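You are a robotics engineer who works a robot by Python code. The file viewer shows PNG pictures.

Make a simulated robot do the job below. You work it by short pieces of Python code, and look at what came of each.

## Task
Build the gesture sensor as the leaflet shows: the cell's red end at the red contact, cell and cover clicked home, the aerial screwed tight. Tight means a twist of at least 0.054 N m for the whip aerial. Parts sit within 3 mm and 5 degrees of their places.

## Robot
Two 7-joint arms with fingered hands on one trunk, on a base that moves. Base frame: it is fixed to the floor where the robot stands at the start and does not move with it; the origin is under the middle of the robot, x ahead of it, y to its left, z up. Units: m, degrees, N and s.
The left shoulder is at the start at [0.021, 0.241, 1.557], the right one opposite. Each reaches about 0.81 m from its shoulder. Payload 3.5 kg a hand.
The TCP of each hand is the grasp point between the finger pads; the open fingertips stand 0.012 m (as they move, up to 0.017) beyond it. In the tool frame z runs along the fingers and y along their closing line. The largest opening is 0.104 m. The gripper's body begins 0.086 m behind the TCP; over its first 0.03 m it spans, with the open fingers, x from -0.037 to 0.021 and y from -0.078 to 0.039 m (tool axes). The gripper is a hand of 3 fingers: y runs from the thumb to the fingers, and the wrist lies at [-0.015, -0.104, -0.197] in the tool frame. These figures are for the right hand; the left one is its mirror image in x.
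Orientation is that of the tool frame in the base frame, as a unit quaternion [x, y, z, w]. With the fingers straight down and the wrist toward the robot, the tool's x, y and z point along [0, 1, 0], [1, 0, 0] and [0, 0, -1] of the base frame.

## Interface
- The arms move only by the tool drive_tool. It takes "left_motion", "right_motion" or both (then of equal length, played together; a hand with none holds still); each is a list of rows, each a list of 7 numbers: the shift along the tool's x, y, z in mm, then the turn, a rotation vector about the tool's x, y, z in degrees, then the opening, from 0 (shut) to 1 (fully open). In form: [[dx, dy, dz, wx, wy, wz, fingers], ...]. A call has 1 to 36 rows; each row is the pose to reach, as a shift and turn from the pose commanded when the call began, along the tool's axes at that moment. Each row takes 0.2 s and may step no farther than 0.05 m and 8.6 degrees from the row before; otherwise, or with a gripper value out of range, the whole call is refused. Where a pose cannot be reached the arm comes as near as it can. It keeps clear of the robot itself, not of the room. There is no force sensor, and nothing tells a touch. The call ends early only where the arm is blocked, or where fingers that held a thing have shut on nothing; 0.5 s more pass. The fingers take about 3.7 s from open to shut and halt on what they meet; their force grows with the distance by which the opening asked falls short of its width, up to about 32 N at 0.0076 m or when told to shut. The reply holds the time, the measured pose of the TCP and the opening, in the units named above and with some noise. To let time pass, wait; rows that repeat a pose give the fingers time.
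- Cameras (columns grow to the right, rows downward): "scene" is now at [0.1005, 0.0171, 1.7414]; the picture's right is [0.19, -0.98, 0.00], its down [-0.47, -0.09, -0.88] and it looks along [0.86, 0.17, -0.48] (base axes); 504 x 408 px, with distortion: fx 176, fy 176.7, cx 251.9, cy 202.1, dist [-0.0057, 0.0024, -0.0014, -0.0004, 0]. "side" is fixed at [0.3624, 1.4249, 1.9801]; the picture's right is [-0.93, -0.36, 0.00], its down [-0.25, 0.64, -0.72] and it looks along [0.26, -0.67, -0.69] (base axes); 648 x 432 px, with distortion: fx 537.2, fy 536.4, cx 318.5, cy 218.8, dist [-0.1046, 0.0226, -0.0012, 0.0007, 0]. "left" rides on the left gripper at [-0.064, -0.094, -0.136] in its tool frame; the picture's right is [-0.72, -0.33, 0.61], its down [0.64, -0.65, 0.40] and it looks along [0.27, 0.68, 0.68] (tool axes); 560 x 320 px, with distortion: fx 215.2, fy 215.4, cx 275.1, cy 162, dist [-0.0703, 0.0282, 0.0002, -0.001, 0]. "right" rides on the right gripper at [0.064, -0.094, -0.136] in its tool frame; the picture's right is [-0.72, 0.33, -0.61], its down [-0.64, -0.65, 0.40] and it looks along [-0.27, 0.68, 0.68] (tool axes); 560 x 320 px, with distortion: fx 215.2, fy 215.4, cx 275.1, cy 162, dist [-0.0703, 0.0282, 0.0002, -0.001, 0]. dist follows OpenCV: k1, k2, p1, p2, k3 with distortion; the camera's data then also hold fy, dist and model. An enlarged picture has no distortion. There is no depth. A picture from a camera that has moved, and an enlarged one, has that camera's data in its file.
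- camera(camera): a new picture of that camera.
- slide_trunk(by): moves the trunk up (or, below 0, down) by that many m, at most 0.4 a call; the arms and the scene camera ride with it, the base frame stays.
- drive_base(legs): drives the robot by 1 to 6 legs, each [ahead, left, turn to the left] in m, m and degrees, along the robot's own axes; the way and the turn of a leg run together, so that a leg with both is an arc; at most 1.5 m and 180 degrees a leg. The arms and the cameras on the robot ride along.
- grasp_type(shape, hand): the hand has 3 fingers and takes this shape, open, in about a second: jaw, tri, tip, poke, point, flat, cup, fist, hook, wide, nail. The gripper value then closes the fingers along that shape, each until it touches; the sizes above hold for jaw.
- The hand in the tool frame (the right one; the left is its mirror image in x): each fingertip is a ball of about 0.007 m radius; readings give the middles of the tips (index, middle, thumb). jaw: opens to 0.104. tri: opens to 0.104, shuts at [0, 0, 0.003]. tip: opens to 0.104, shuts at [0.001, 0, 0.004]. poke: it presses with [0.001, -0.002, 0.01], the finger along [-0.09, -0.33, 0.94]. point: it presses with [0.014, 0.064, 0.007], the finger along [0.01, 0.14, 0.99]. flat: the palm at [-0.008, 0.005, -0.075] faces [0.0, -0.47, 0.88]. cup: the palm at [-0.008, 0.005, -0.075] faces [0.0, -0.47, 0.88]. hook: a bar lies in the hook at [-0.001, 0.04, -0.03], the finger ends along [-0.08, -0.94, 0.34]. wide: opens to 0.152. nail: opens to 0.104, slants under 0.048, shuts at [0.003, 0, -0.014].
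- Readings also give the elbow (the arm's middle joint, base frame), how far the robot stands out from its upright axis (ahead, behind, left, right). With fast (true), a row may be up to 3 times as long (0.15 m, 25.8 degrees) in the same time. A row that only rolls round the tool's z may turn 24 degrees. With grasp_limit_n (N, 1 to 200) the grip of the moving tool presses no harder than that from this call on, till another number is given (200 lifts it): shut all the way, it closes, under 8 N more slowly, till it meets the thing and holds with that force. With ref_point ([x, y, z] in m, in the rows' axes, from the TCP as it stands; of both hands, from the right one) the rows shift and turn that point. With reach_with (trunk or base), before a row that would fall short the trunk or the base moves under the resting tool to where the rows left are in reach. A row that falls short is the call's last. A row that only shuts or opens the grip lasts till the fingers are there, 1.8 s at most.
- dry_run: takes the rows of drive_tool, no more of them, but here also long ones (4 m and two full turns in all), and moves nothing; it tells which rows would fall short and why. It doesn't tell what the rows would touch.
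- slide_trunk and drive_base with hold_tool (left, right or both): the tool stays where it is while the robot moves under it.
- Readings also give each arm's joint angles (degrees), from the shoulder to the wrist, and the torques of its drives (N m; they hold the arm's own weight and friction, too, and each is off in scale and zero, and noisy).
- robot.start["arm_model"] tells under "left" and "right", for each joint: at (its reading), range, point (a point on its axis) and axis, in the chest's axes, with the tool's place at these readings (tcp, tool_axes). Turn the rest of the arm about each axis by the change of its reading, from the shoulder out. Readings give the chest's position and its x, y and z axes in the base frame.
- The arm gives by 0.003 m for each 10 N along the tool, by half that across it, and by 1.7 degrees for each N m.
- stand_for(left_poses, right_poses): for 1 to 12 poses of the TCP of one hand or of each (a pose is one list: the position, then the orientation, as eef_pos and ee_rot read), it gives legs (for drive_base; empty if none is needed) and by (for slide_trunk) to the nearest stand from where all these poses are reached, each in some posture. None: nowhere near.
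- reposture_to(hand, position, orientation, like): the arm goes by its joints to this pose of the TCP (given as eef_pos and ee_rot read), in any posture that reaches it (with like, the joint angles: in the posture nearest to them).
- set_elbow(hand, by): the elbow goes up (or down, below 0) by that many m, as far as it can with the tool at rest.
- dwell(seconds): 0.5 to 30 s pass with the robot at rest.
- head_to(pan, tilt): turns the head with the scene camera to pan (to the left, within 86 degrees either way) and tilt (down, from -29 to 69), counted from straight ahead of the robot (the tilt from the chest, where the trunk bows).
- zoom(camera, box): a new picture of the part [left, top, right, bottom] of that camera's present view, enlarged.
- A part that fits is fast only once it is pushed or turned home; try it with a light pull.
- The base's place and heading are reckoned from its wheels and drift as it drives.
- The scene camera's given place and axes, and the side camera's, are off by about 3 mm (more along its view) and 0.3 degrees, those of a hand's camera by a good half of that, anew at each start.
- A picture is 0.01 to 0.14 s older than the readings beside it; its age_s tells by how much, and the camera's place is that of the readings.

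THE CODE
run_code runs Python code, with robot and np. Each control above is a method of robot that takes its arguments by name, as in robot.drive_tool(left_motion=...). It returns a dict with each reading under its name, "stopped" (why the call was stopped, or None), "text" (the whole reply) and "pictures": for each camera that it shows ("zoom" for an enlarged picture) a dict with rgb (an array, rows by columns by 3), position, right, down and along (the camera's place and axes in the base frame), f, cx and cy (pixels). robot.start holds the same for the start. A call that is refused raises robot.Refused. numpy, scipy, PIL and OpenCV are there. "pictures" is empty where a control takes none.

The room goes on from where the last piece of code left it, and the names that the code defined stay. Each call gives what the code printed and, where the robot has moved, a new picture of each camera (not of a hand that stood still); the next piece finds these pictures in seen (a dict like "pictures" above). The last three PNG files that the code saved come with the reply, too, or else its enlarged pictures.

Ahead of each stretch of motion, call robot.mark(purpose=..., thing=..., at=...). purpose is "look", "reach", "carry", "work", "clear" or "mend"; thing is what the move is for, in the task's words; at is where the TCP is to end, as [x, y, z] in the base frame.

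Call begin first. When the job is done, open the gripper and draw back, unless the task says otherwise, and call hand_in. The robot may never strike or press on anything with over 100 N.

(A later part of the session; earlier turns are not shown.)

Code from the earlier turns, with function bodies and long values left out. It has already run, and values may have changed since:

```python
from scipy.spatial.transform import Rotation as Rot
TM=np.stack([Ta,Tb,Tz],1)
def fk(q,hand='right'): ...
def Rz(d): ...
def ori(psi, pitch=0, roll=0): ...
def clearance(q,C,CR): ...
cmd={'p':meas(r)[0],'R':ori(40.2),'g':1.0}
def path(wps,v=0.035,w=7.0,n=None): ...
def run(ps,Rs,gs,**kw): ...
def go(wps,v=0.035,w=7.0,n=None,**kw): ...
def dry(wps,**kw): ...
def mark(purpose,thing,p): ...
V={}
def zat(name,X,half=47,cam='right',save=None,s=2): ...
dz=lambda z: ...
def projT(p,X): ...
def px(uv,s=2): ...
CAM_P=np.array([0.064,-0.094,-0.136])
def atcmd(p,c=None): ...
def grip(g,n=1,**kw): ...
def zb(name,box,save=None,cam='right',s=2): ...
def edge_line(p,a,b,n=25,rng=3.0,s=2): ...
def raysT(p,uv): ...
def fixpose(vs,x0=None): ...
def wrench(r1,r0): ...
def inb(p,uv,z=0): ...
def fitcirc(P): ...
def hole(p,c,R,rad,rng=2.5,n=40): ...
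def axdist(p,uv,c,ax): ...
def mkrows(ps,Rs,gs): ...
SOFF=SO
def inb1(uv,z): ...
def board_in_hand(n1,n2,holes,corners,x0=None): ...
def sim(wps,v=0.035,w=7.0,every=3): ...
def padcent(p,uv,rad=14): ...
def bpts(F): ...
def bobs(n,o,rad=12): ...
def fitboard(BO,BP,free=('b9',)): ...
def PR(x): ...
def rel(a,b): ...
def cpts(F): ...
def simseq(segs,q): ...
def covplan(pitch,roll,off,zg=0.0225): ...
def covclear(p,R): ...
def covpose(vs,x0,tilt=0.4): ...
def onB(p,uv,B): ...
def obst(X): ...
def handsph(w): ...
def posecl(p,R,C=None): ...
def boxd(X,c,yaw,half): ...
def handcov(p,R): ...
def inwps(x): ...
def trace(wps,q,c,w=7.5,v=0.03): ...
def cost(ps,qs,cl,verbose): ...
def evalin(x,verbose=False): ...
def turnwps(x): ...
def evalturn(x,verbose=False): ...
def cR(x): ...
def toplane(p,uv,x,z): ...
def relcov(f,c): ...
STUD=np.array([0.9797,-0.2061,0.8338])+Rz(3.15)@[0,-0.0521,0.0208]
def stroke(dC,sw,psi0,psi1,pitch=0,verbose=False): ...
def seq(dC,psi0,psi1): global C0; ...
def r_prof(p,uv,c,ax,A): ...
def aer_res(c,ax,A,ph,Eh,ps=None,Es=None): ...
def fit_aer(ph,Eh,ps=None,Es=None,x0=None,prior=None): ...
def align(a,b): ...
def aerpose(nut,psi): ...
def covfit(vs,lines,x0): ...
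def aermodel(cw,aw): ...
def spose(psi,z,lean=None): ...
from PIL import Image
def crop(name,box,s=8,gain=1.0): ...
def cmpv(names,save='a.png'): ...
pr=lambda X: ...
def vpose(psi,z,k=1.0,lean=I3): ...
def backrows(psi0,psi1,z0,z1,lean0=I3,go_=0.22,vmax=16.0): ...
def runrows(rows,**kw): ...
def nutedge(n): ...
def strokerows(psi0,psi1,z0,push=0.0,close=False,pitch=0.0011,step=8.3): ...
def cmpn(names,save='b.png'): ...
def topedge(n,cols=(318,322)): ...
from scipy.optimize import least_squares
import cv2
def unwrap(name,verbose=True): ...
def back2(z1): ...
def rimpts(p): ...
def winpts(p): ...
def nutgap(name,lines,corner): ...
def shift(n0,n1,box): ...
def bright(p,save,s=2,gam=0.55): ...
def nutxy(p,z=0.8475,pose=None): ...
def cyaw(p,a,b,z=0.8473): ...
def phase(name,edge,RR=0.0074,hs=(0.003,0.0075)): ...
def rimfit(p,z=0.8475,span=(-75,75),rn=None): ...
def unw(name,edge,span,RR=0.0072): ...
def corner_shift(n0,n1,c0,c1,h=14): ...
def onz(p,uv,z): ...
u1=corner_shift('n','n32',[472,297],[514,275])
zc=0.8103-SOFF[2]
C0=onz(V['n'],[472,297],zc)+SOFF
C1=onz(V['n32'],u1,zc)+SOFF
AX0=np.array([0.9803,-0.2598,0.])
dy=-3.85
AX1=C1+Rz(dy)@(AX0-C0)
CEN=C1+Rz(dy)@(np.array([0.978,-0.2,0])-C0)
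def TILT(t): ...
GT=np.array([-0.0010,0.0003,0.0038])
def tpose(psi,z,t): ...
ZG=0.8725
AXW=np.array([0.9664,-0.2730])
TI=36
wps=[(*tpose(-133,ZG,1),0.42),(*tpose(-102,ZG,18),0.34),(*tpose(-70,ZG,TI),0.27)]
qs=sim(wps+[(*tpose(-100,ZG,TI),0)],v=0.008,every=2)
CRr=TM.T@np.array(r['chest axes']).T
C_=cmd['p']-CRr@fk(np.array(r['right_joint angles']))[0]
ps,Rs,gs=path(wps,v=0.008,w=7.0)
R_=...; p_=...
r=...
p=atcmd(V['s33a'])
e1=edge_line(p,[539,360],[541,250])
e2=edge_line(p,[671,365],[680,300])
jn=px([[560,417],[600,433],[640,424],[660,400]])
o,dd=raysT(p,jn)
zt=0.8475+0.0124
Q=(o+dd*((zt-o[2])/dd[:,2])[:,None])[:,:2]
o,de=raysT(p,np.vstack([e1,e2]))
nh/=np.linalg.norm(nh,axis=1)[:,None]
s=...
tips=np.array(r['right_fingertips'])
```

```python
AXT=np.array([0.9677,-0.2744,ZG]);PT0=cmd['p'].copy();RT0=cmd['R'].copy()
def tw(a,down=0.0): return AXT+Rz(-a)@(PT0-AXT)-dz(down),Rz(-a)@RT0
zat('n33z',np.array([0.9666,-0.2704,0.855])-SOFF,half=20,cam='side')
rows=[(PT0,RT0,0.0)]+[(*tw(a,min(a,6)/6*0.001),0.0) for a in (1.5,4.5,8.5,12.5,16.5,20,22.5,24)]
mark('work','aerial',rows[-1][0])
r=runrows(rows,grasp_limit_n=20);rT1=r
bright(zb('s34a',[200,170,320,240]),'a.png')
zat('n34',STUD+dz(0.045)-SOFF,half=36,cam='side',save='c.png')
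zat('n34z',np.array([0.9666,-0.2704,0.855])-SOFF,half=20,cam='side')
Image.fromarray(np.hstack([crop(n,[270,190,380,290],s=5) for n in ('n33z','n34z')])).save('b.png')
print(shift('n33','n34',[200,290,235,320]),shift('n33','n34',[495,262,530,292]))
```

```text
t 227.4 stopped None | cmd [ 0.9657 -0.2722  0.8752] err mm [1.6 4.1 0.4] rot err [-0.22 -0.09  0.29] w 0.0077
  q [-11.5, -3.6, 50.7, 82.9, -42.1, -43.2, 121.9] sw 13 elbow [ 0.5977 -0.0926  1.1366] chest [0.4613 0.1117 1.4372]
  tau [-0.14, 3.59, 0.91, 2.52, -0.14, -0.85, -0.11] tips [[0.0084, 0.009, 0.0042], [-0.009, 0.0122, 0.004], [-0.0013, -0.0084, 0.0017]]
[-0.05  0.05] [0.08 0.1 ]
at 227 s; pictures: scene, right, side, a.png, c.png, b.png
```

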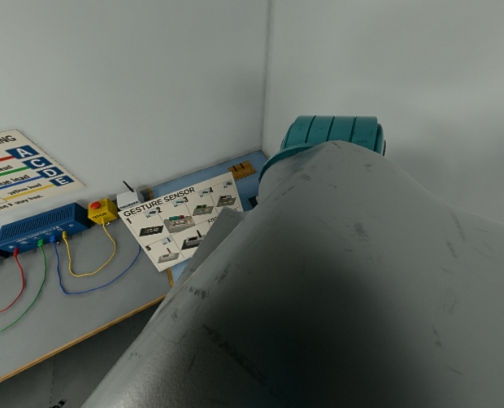

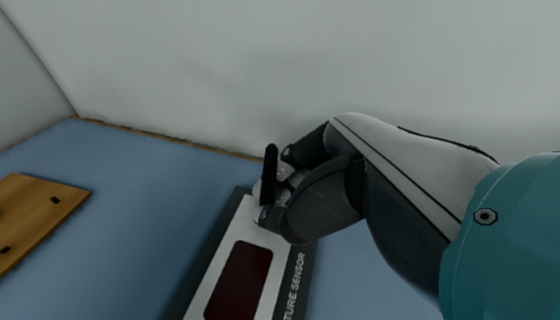

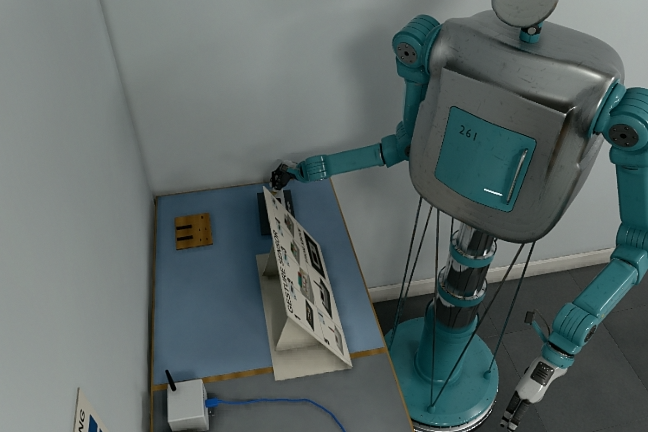

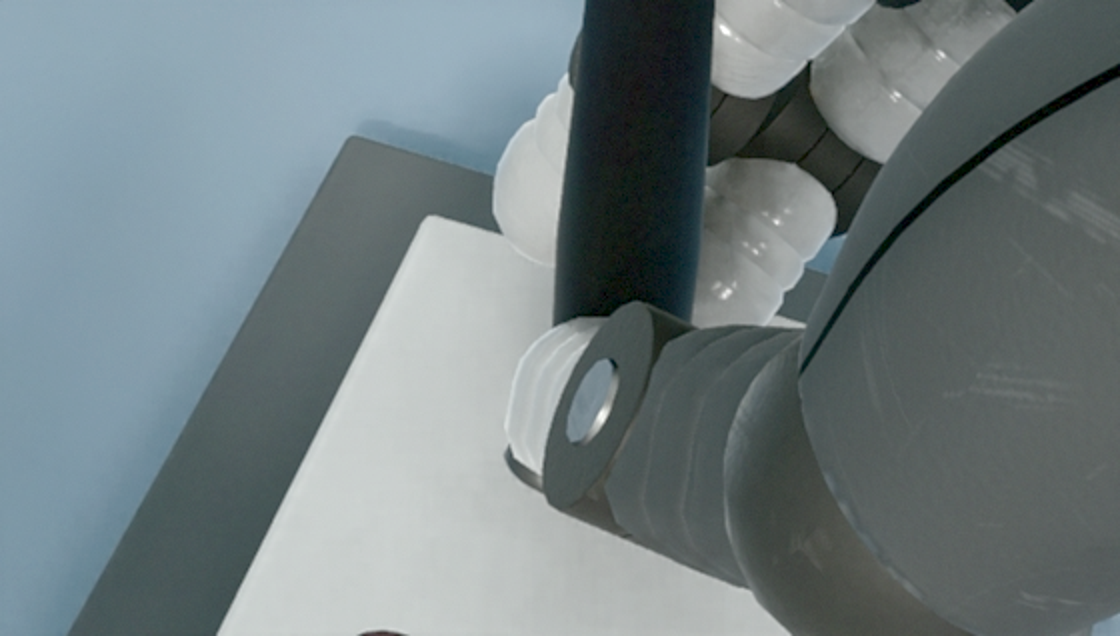

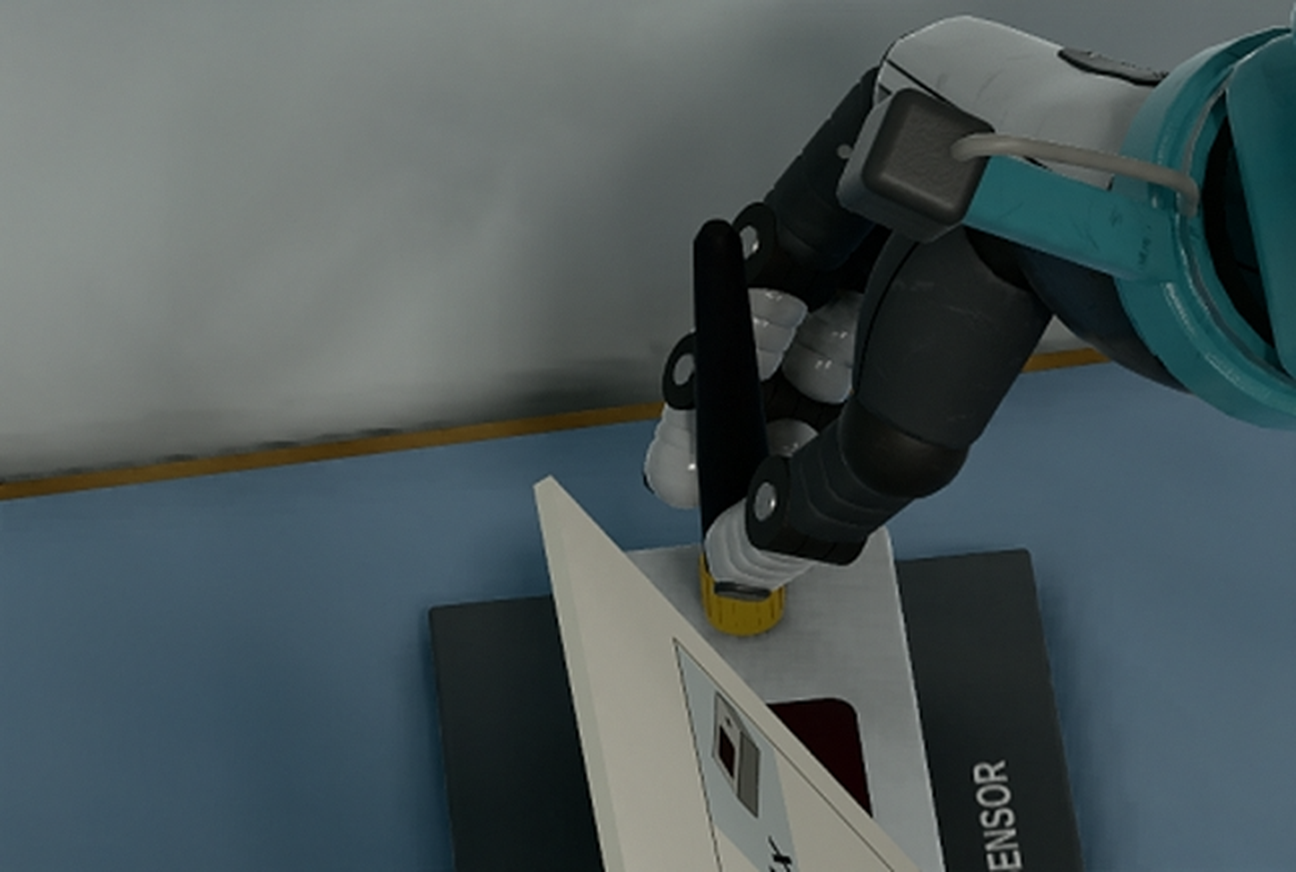

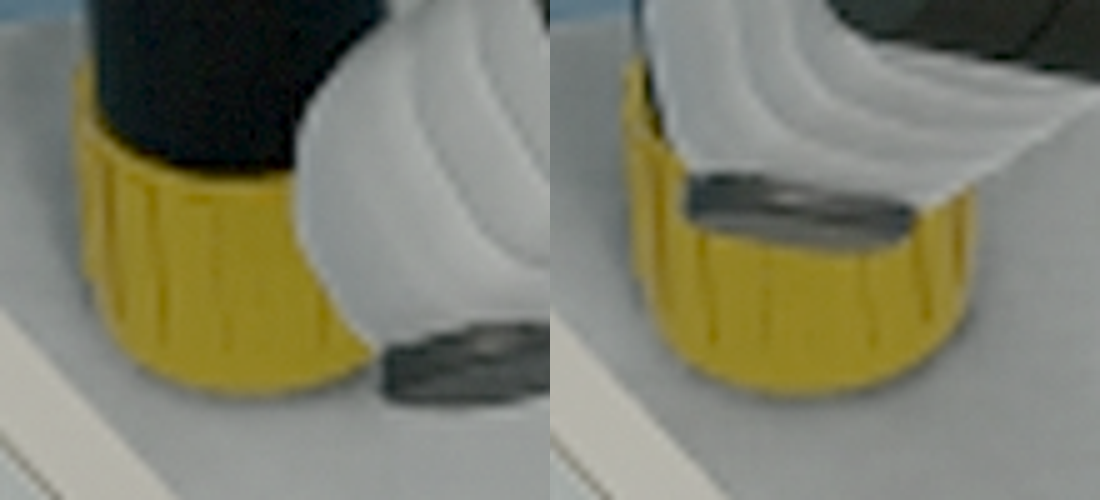

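```python
rows=[(*tw(a,0.001),0.0) for a in (25.5,28.5,31.5,33.8,35)]
qs=sim([rows[-1]],every=5)
mark('work','aerial',rows[-1][0])
r=runrows(rows);rT2=r
bright(zb('s35a',[200,170,320,240]),'a.png')
zat('n35',STUD+dz(0.045)-SOFF,half=36,cam='side',save='c.png')
zat('n35z',np.array([0.9666,-0.2704,0.855])-SOFF,half=20,cam='side')
def kstrip(names):
    out=[]
    for n in names:
        a=V[n]['rgb'][238:272,278:362].astype(float)[...,:2].sum(2);a=np.clip((a/np.median(a[8:20,25:60])-0.7)*600,0,255).astype(np.uint8)
        b=np.array(Image.fromarray(a).resize((84*10,34*6),Image.BICUBIC));b=np.dstack([b]*3);b[::4,::100]=[255,0,0];out.append(b)
    Image.fromarray(np.vstack(out)).save('b.png')
kstrip(['n32z','n33z','n34z','n35z'])
print(shift('n33','n35',[200,290,235,320]),shift('n33','n35',[495,262,530,292]))
```

```text
0 [ 0.9658 -0.2721  0.8752] [-10  -4  51  83 -43 -45 123] sw 11 [0.078 0.385 0.097]
3 [ 0.9661 -0.2718  0.8752] [ -5  -5  54  80 -49 -51 129] sw 2 [0.081 0.386 0.087]
min [0.0781 0.3845 0.0872]
t 228.7 stopped None | cmd [ 0.9661 -0.2718  0.8752] err mm [1.6 3.7 0.5] rot err [-0.64 -0.07  0.36] w 0.0077
  q [-8.5, -1.4, 47.2, 79.9, -47.0, -54.5, 133.7] sw 10 elbow [ 0.617  -0.0914  1.1345] chest [0.4613 0.1103 1.4387]
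  tau [1.71, 4.26, 0.72, 2.14, -0.34, -0.74, -0.04] tips [[0.0084, 0.009, 0.0042], [-0.009, 0.0122, 0.004], [-0.0014, -0.0082, 0.0024]]
[ 0.03 -0.01] [0.01 0.08]
at 229 s; pictures: scene, right, side, a.png, c.png, b.png
```

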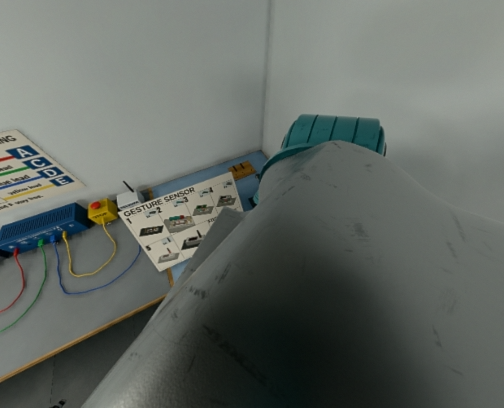

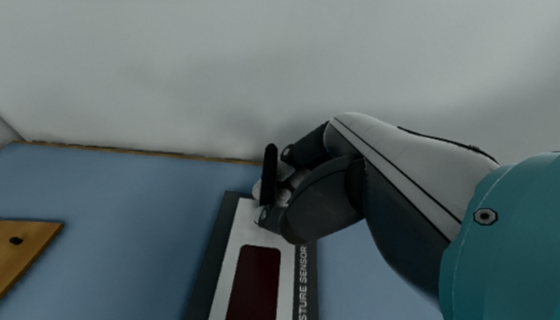

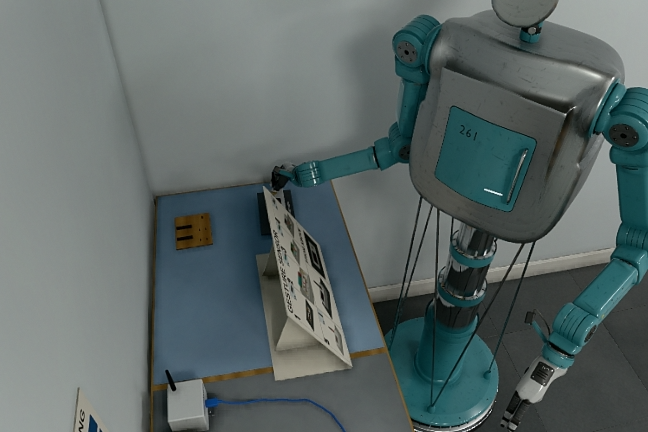

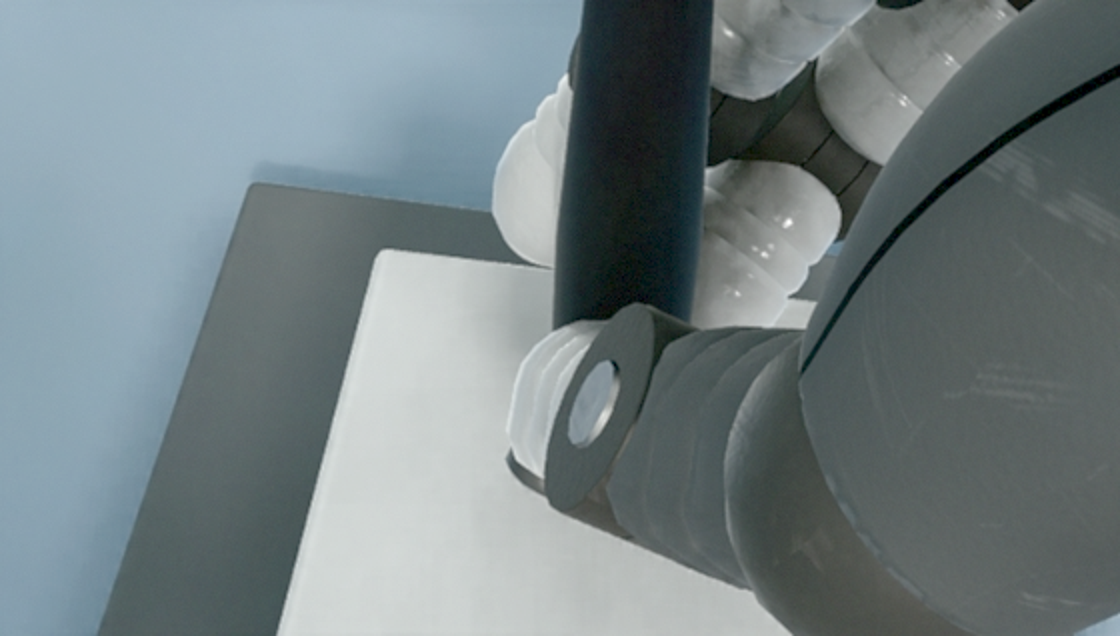

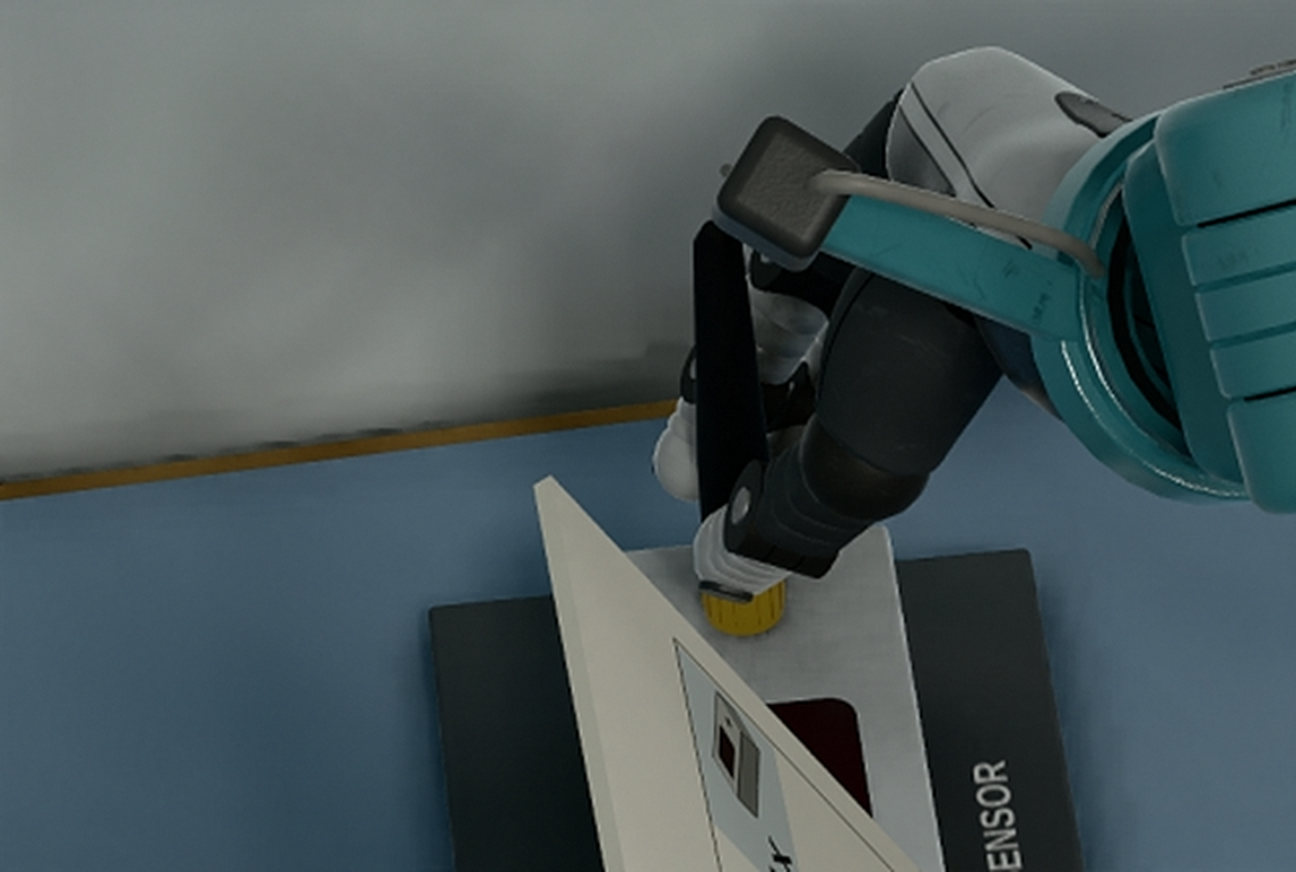

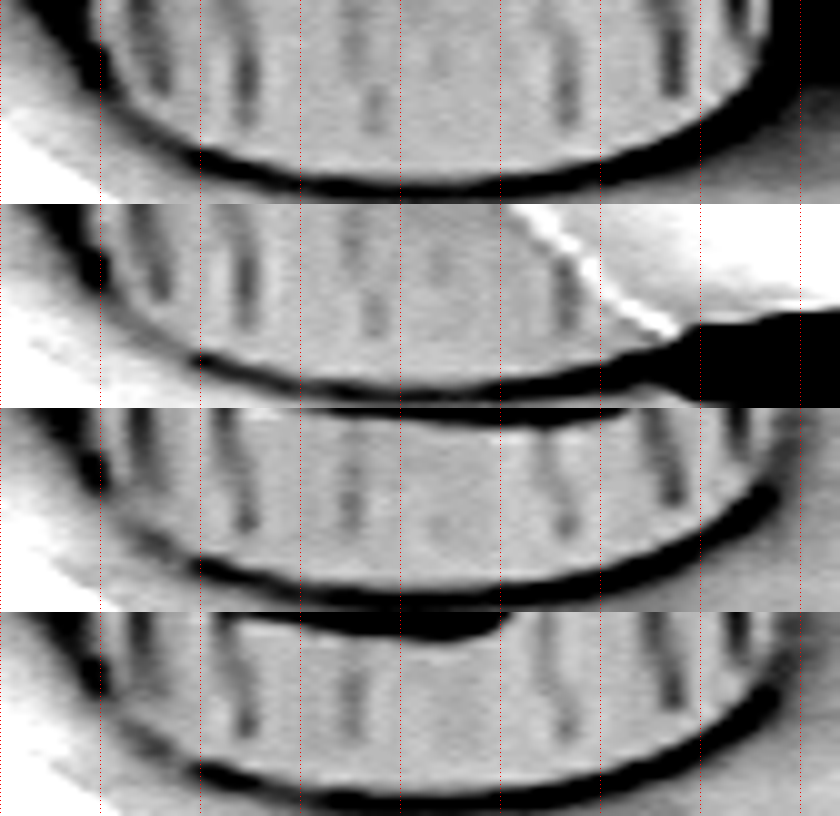

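```python
xh=cmd['R'][:,0].copy();xh[2]=0;xh/=np.linalg.norm(xh)
pA=cmd['p']-xh*0.035+dz(0.025);pB=np.array([0.875,-0.262,0.985])
wps=[(pA,cmd['R'],0.5),(pB,ori(-100)@TILT(25),0.75)]
qs=sim(wps,v=0.025);d=dry(wps,v=0.025)
CRr=TM.T@np.array(r['chest axes']).T;C_=cmd['p']-CRr@fk(np.array(r['right_joint angles']))[0]
if np.min([clearance(q,C_,CRr) for q in qs])>0.04 and 'every row' in d['text']:
    mark('clear','aerial',pB)
    r=grip(0.32)
    zat('n36',STUD+dz(0.045)-SOFF,half=36,cam='side')
    sh=shift('n33','n36',[495,262,530,292]);print('base shift px',sh)
    if np.abs(sh).max()<1.5 and r['right_width']>0.028:
        r=go(wps,v=0.025)
    zat('n37',np.array([0.966,-0.25,0.87])-SOFF,half=45,cam='side',save='c.png')
    zat('n37z',np.array([0.9666,-0.2704,0.855])-SOFF,half=20,cam='side');kstrip(['n33z','n35z','n37z'])
    zat('fin',np.array([0.968,-0.225,0.86]),half=90,cam='right',save='a.png')
```

```text
0 [ 0.9661 -0.2714  0.8752] [ -8  -1  47  80 -46 -55 133] sw 10 [0.082 0.386 0.087]
3 [ 0.9618 -0.2677  0.8779] [ -9  -2  47  82 -46 -55 133] sw 9 [0.085 0.39  0.085]
6 [ 0.9504 -0.2646  0.8859] [-11  -5  47  86 -46 -56 131] sw 9 [0.088 0.402 0.088]
9 [ 0.9343 -0.2629  0.8985] [-13  -7  47  92 -45 -58 129] sw 10 [0.09  0.418 0.098]
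12 [ 0.9046 -0.2622  0.9389] [-19 -10  47 107 -35 -67 115] sw 14 [0.089 0.44  0.127]
15 [ 0.875 -0.262  0.985] [-24 -11  48 121 -28 -77 104] sw 19 [0.088 0.461 0.162]
min [0.0817 0.3862 0.0852]
every row is in reach
right fingertips at the last pose, as now bent (base frame): [[0.891, 0.239, 0.985], [0.878, 0.23, 0.977], [0.875, 0.252, 0.982]]
t 230.3 stopped None | cmd [ 0.9661 -0.2718  0.8752] err mm [1.  3.3 0. ] rot err [-0.36 -0.15  0.2 ] w 0.0346
  q [-8.5, -1.5, 47.3, 79.7, -47.0, -54.4, 133.9] sw 10 elbow [ 0.617  -0.0914  1.1345] chest [0.4612 0.1098 1.4386]
  tau [2.73, 4.28, -0.36, 4.16, -0.36, 0.15, -0.18] tips [[0.0094, 0.0247, 0.0035], [-0.009, 0.0235, 0.0039], [-0.0004, -0.025, 0.0028]]
base shift px [0.01 0.09]
t 232.8 stopped None | cmd [ 0.875 -0.262  0.985] err mm [0.1 3.3 1.3] rot err [-0.28  0.03  0.03] w 0.0774
  q [-42.3, 12.1, 27.8, 121.4, -16.5, -89.6, 134.2] sw 54 elbow [ 0.5393 -0.2365  1.2074] chest [0.461  0.1104 1.4369]
  tau [-0.96, 4.39, 1.9, 3.59, -0.37, -0.08, -0.16] tips [[0.0091, 0.0456, 0.0041], [-0.0073, 0.0463, 0.0037], [0.0001, -0.0468, 0.0026]]
at 233 s; pictures: scene, right, side, c.png, b.png, a.png
```

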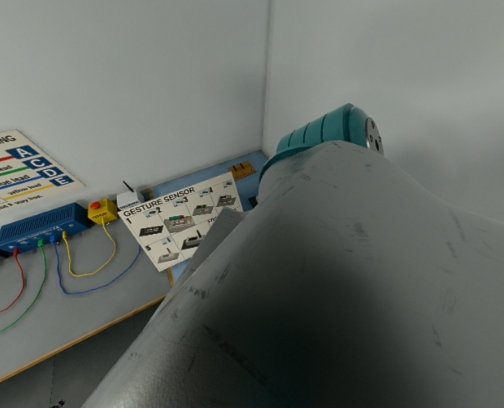

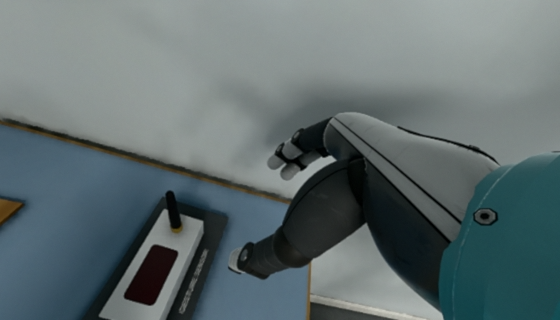

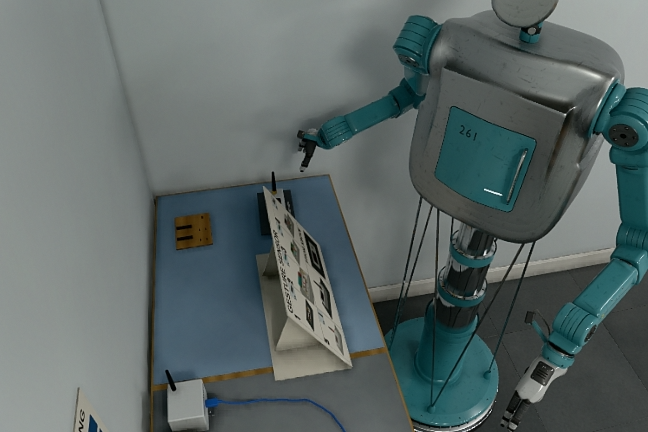

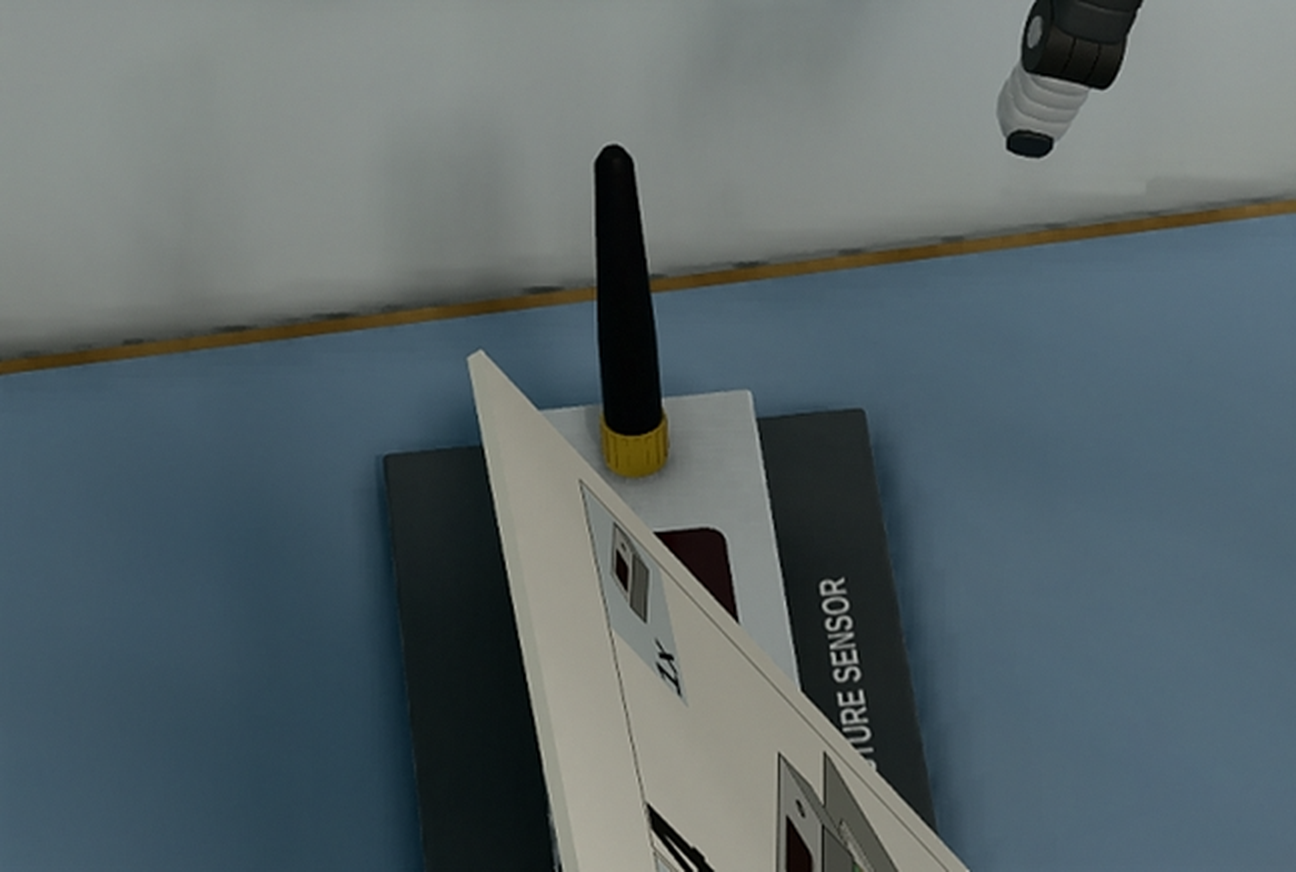

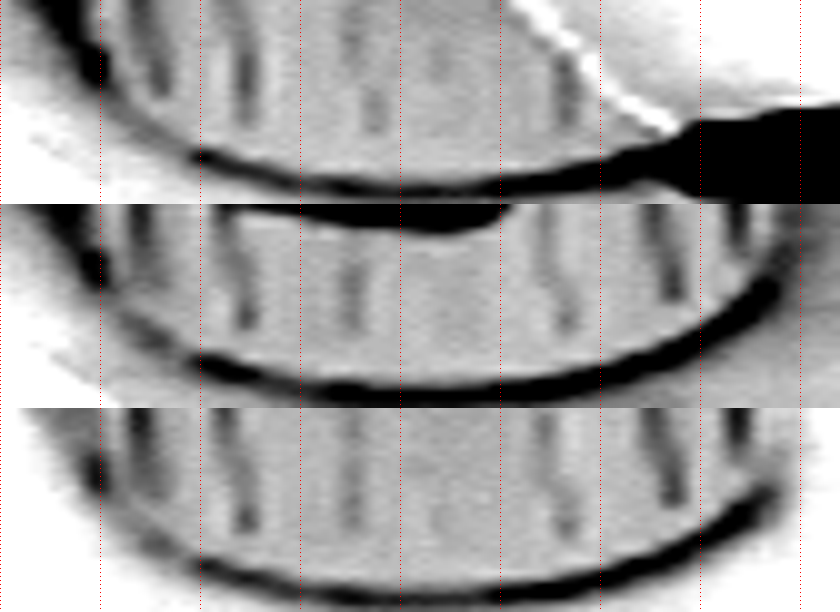

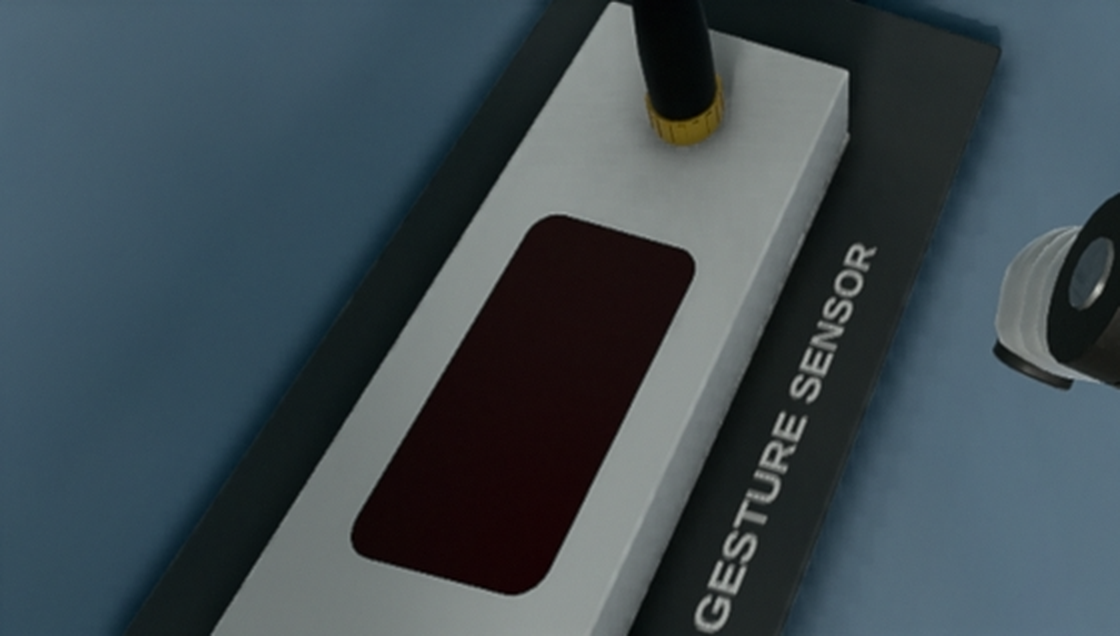

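Request:
hand_in()

```text
Handed in.
```

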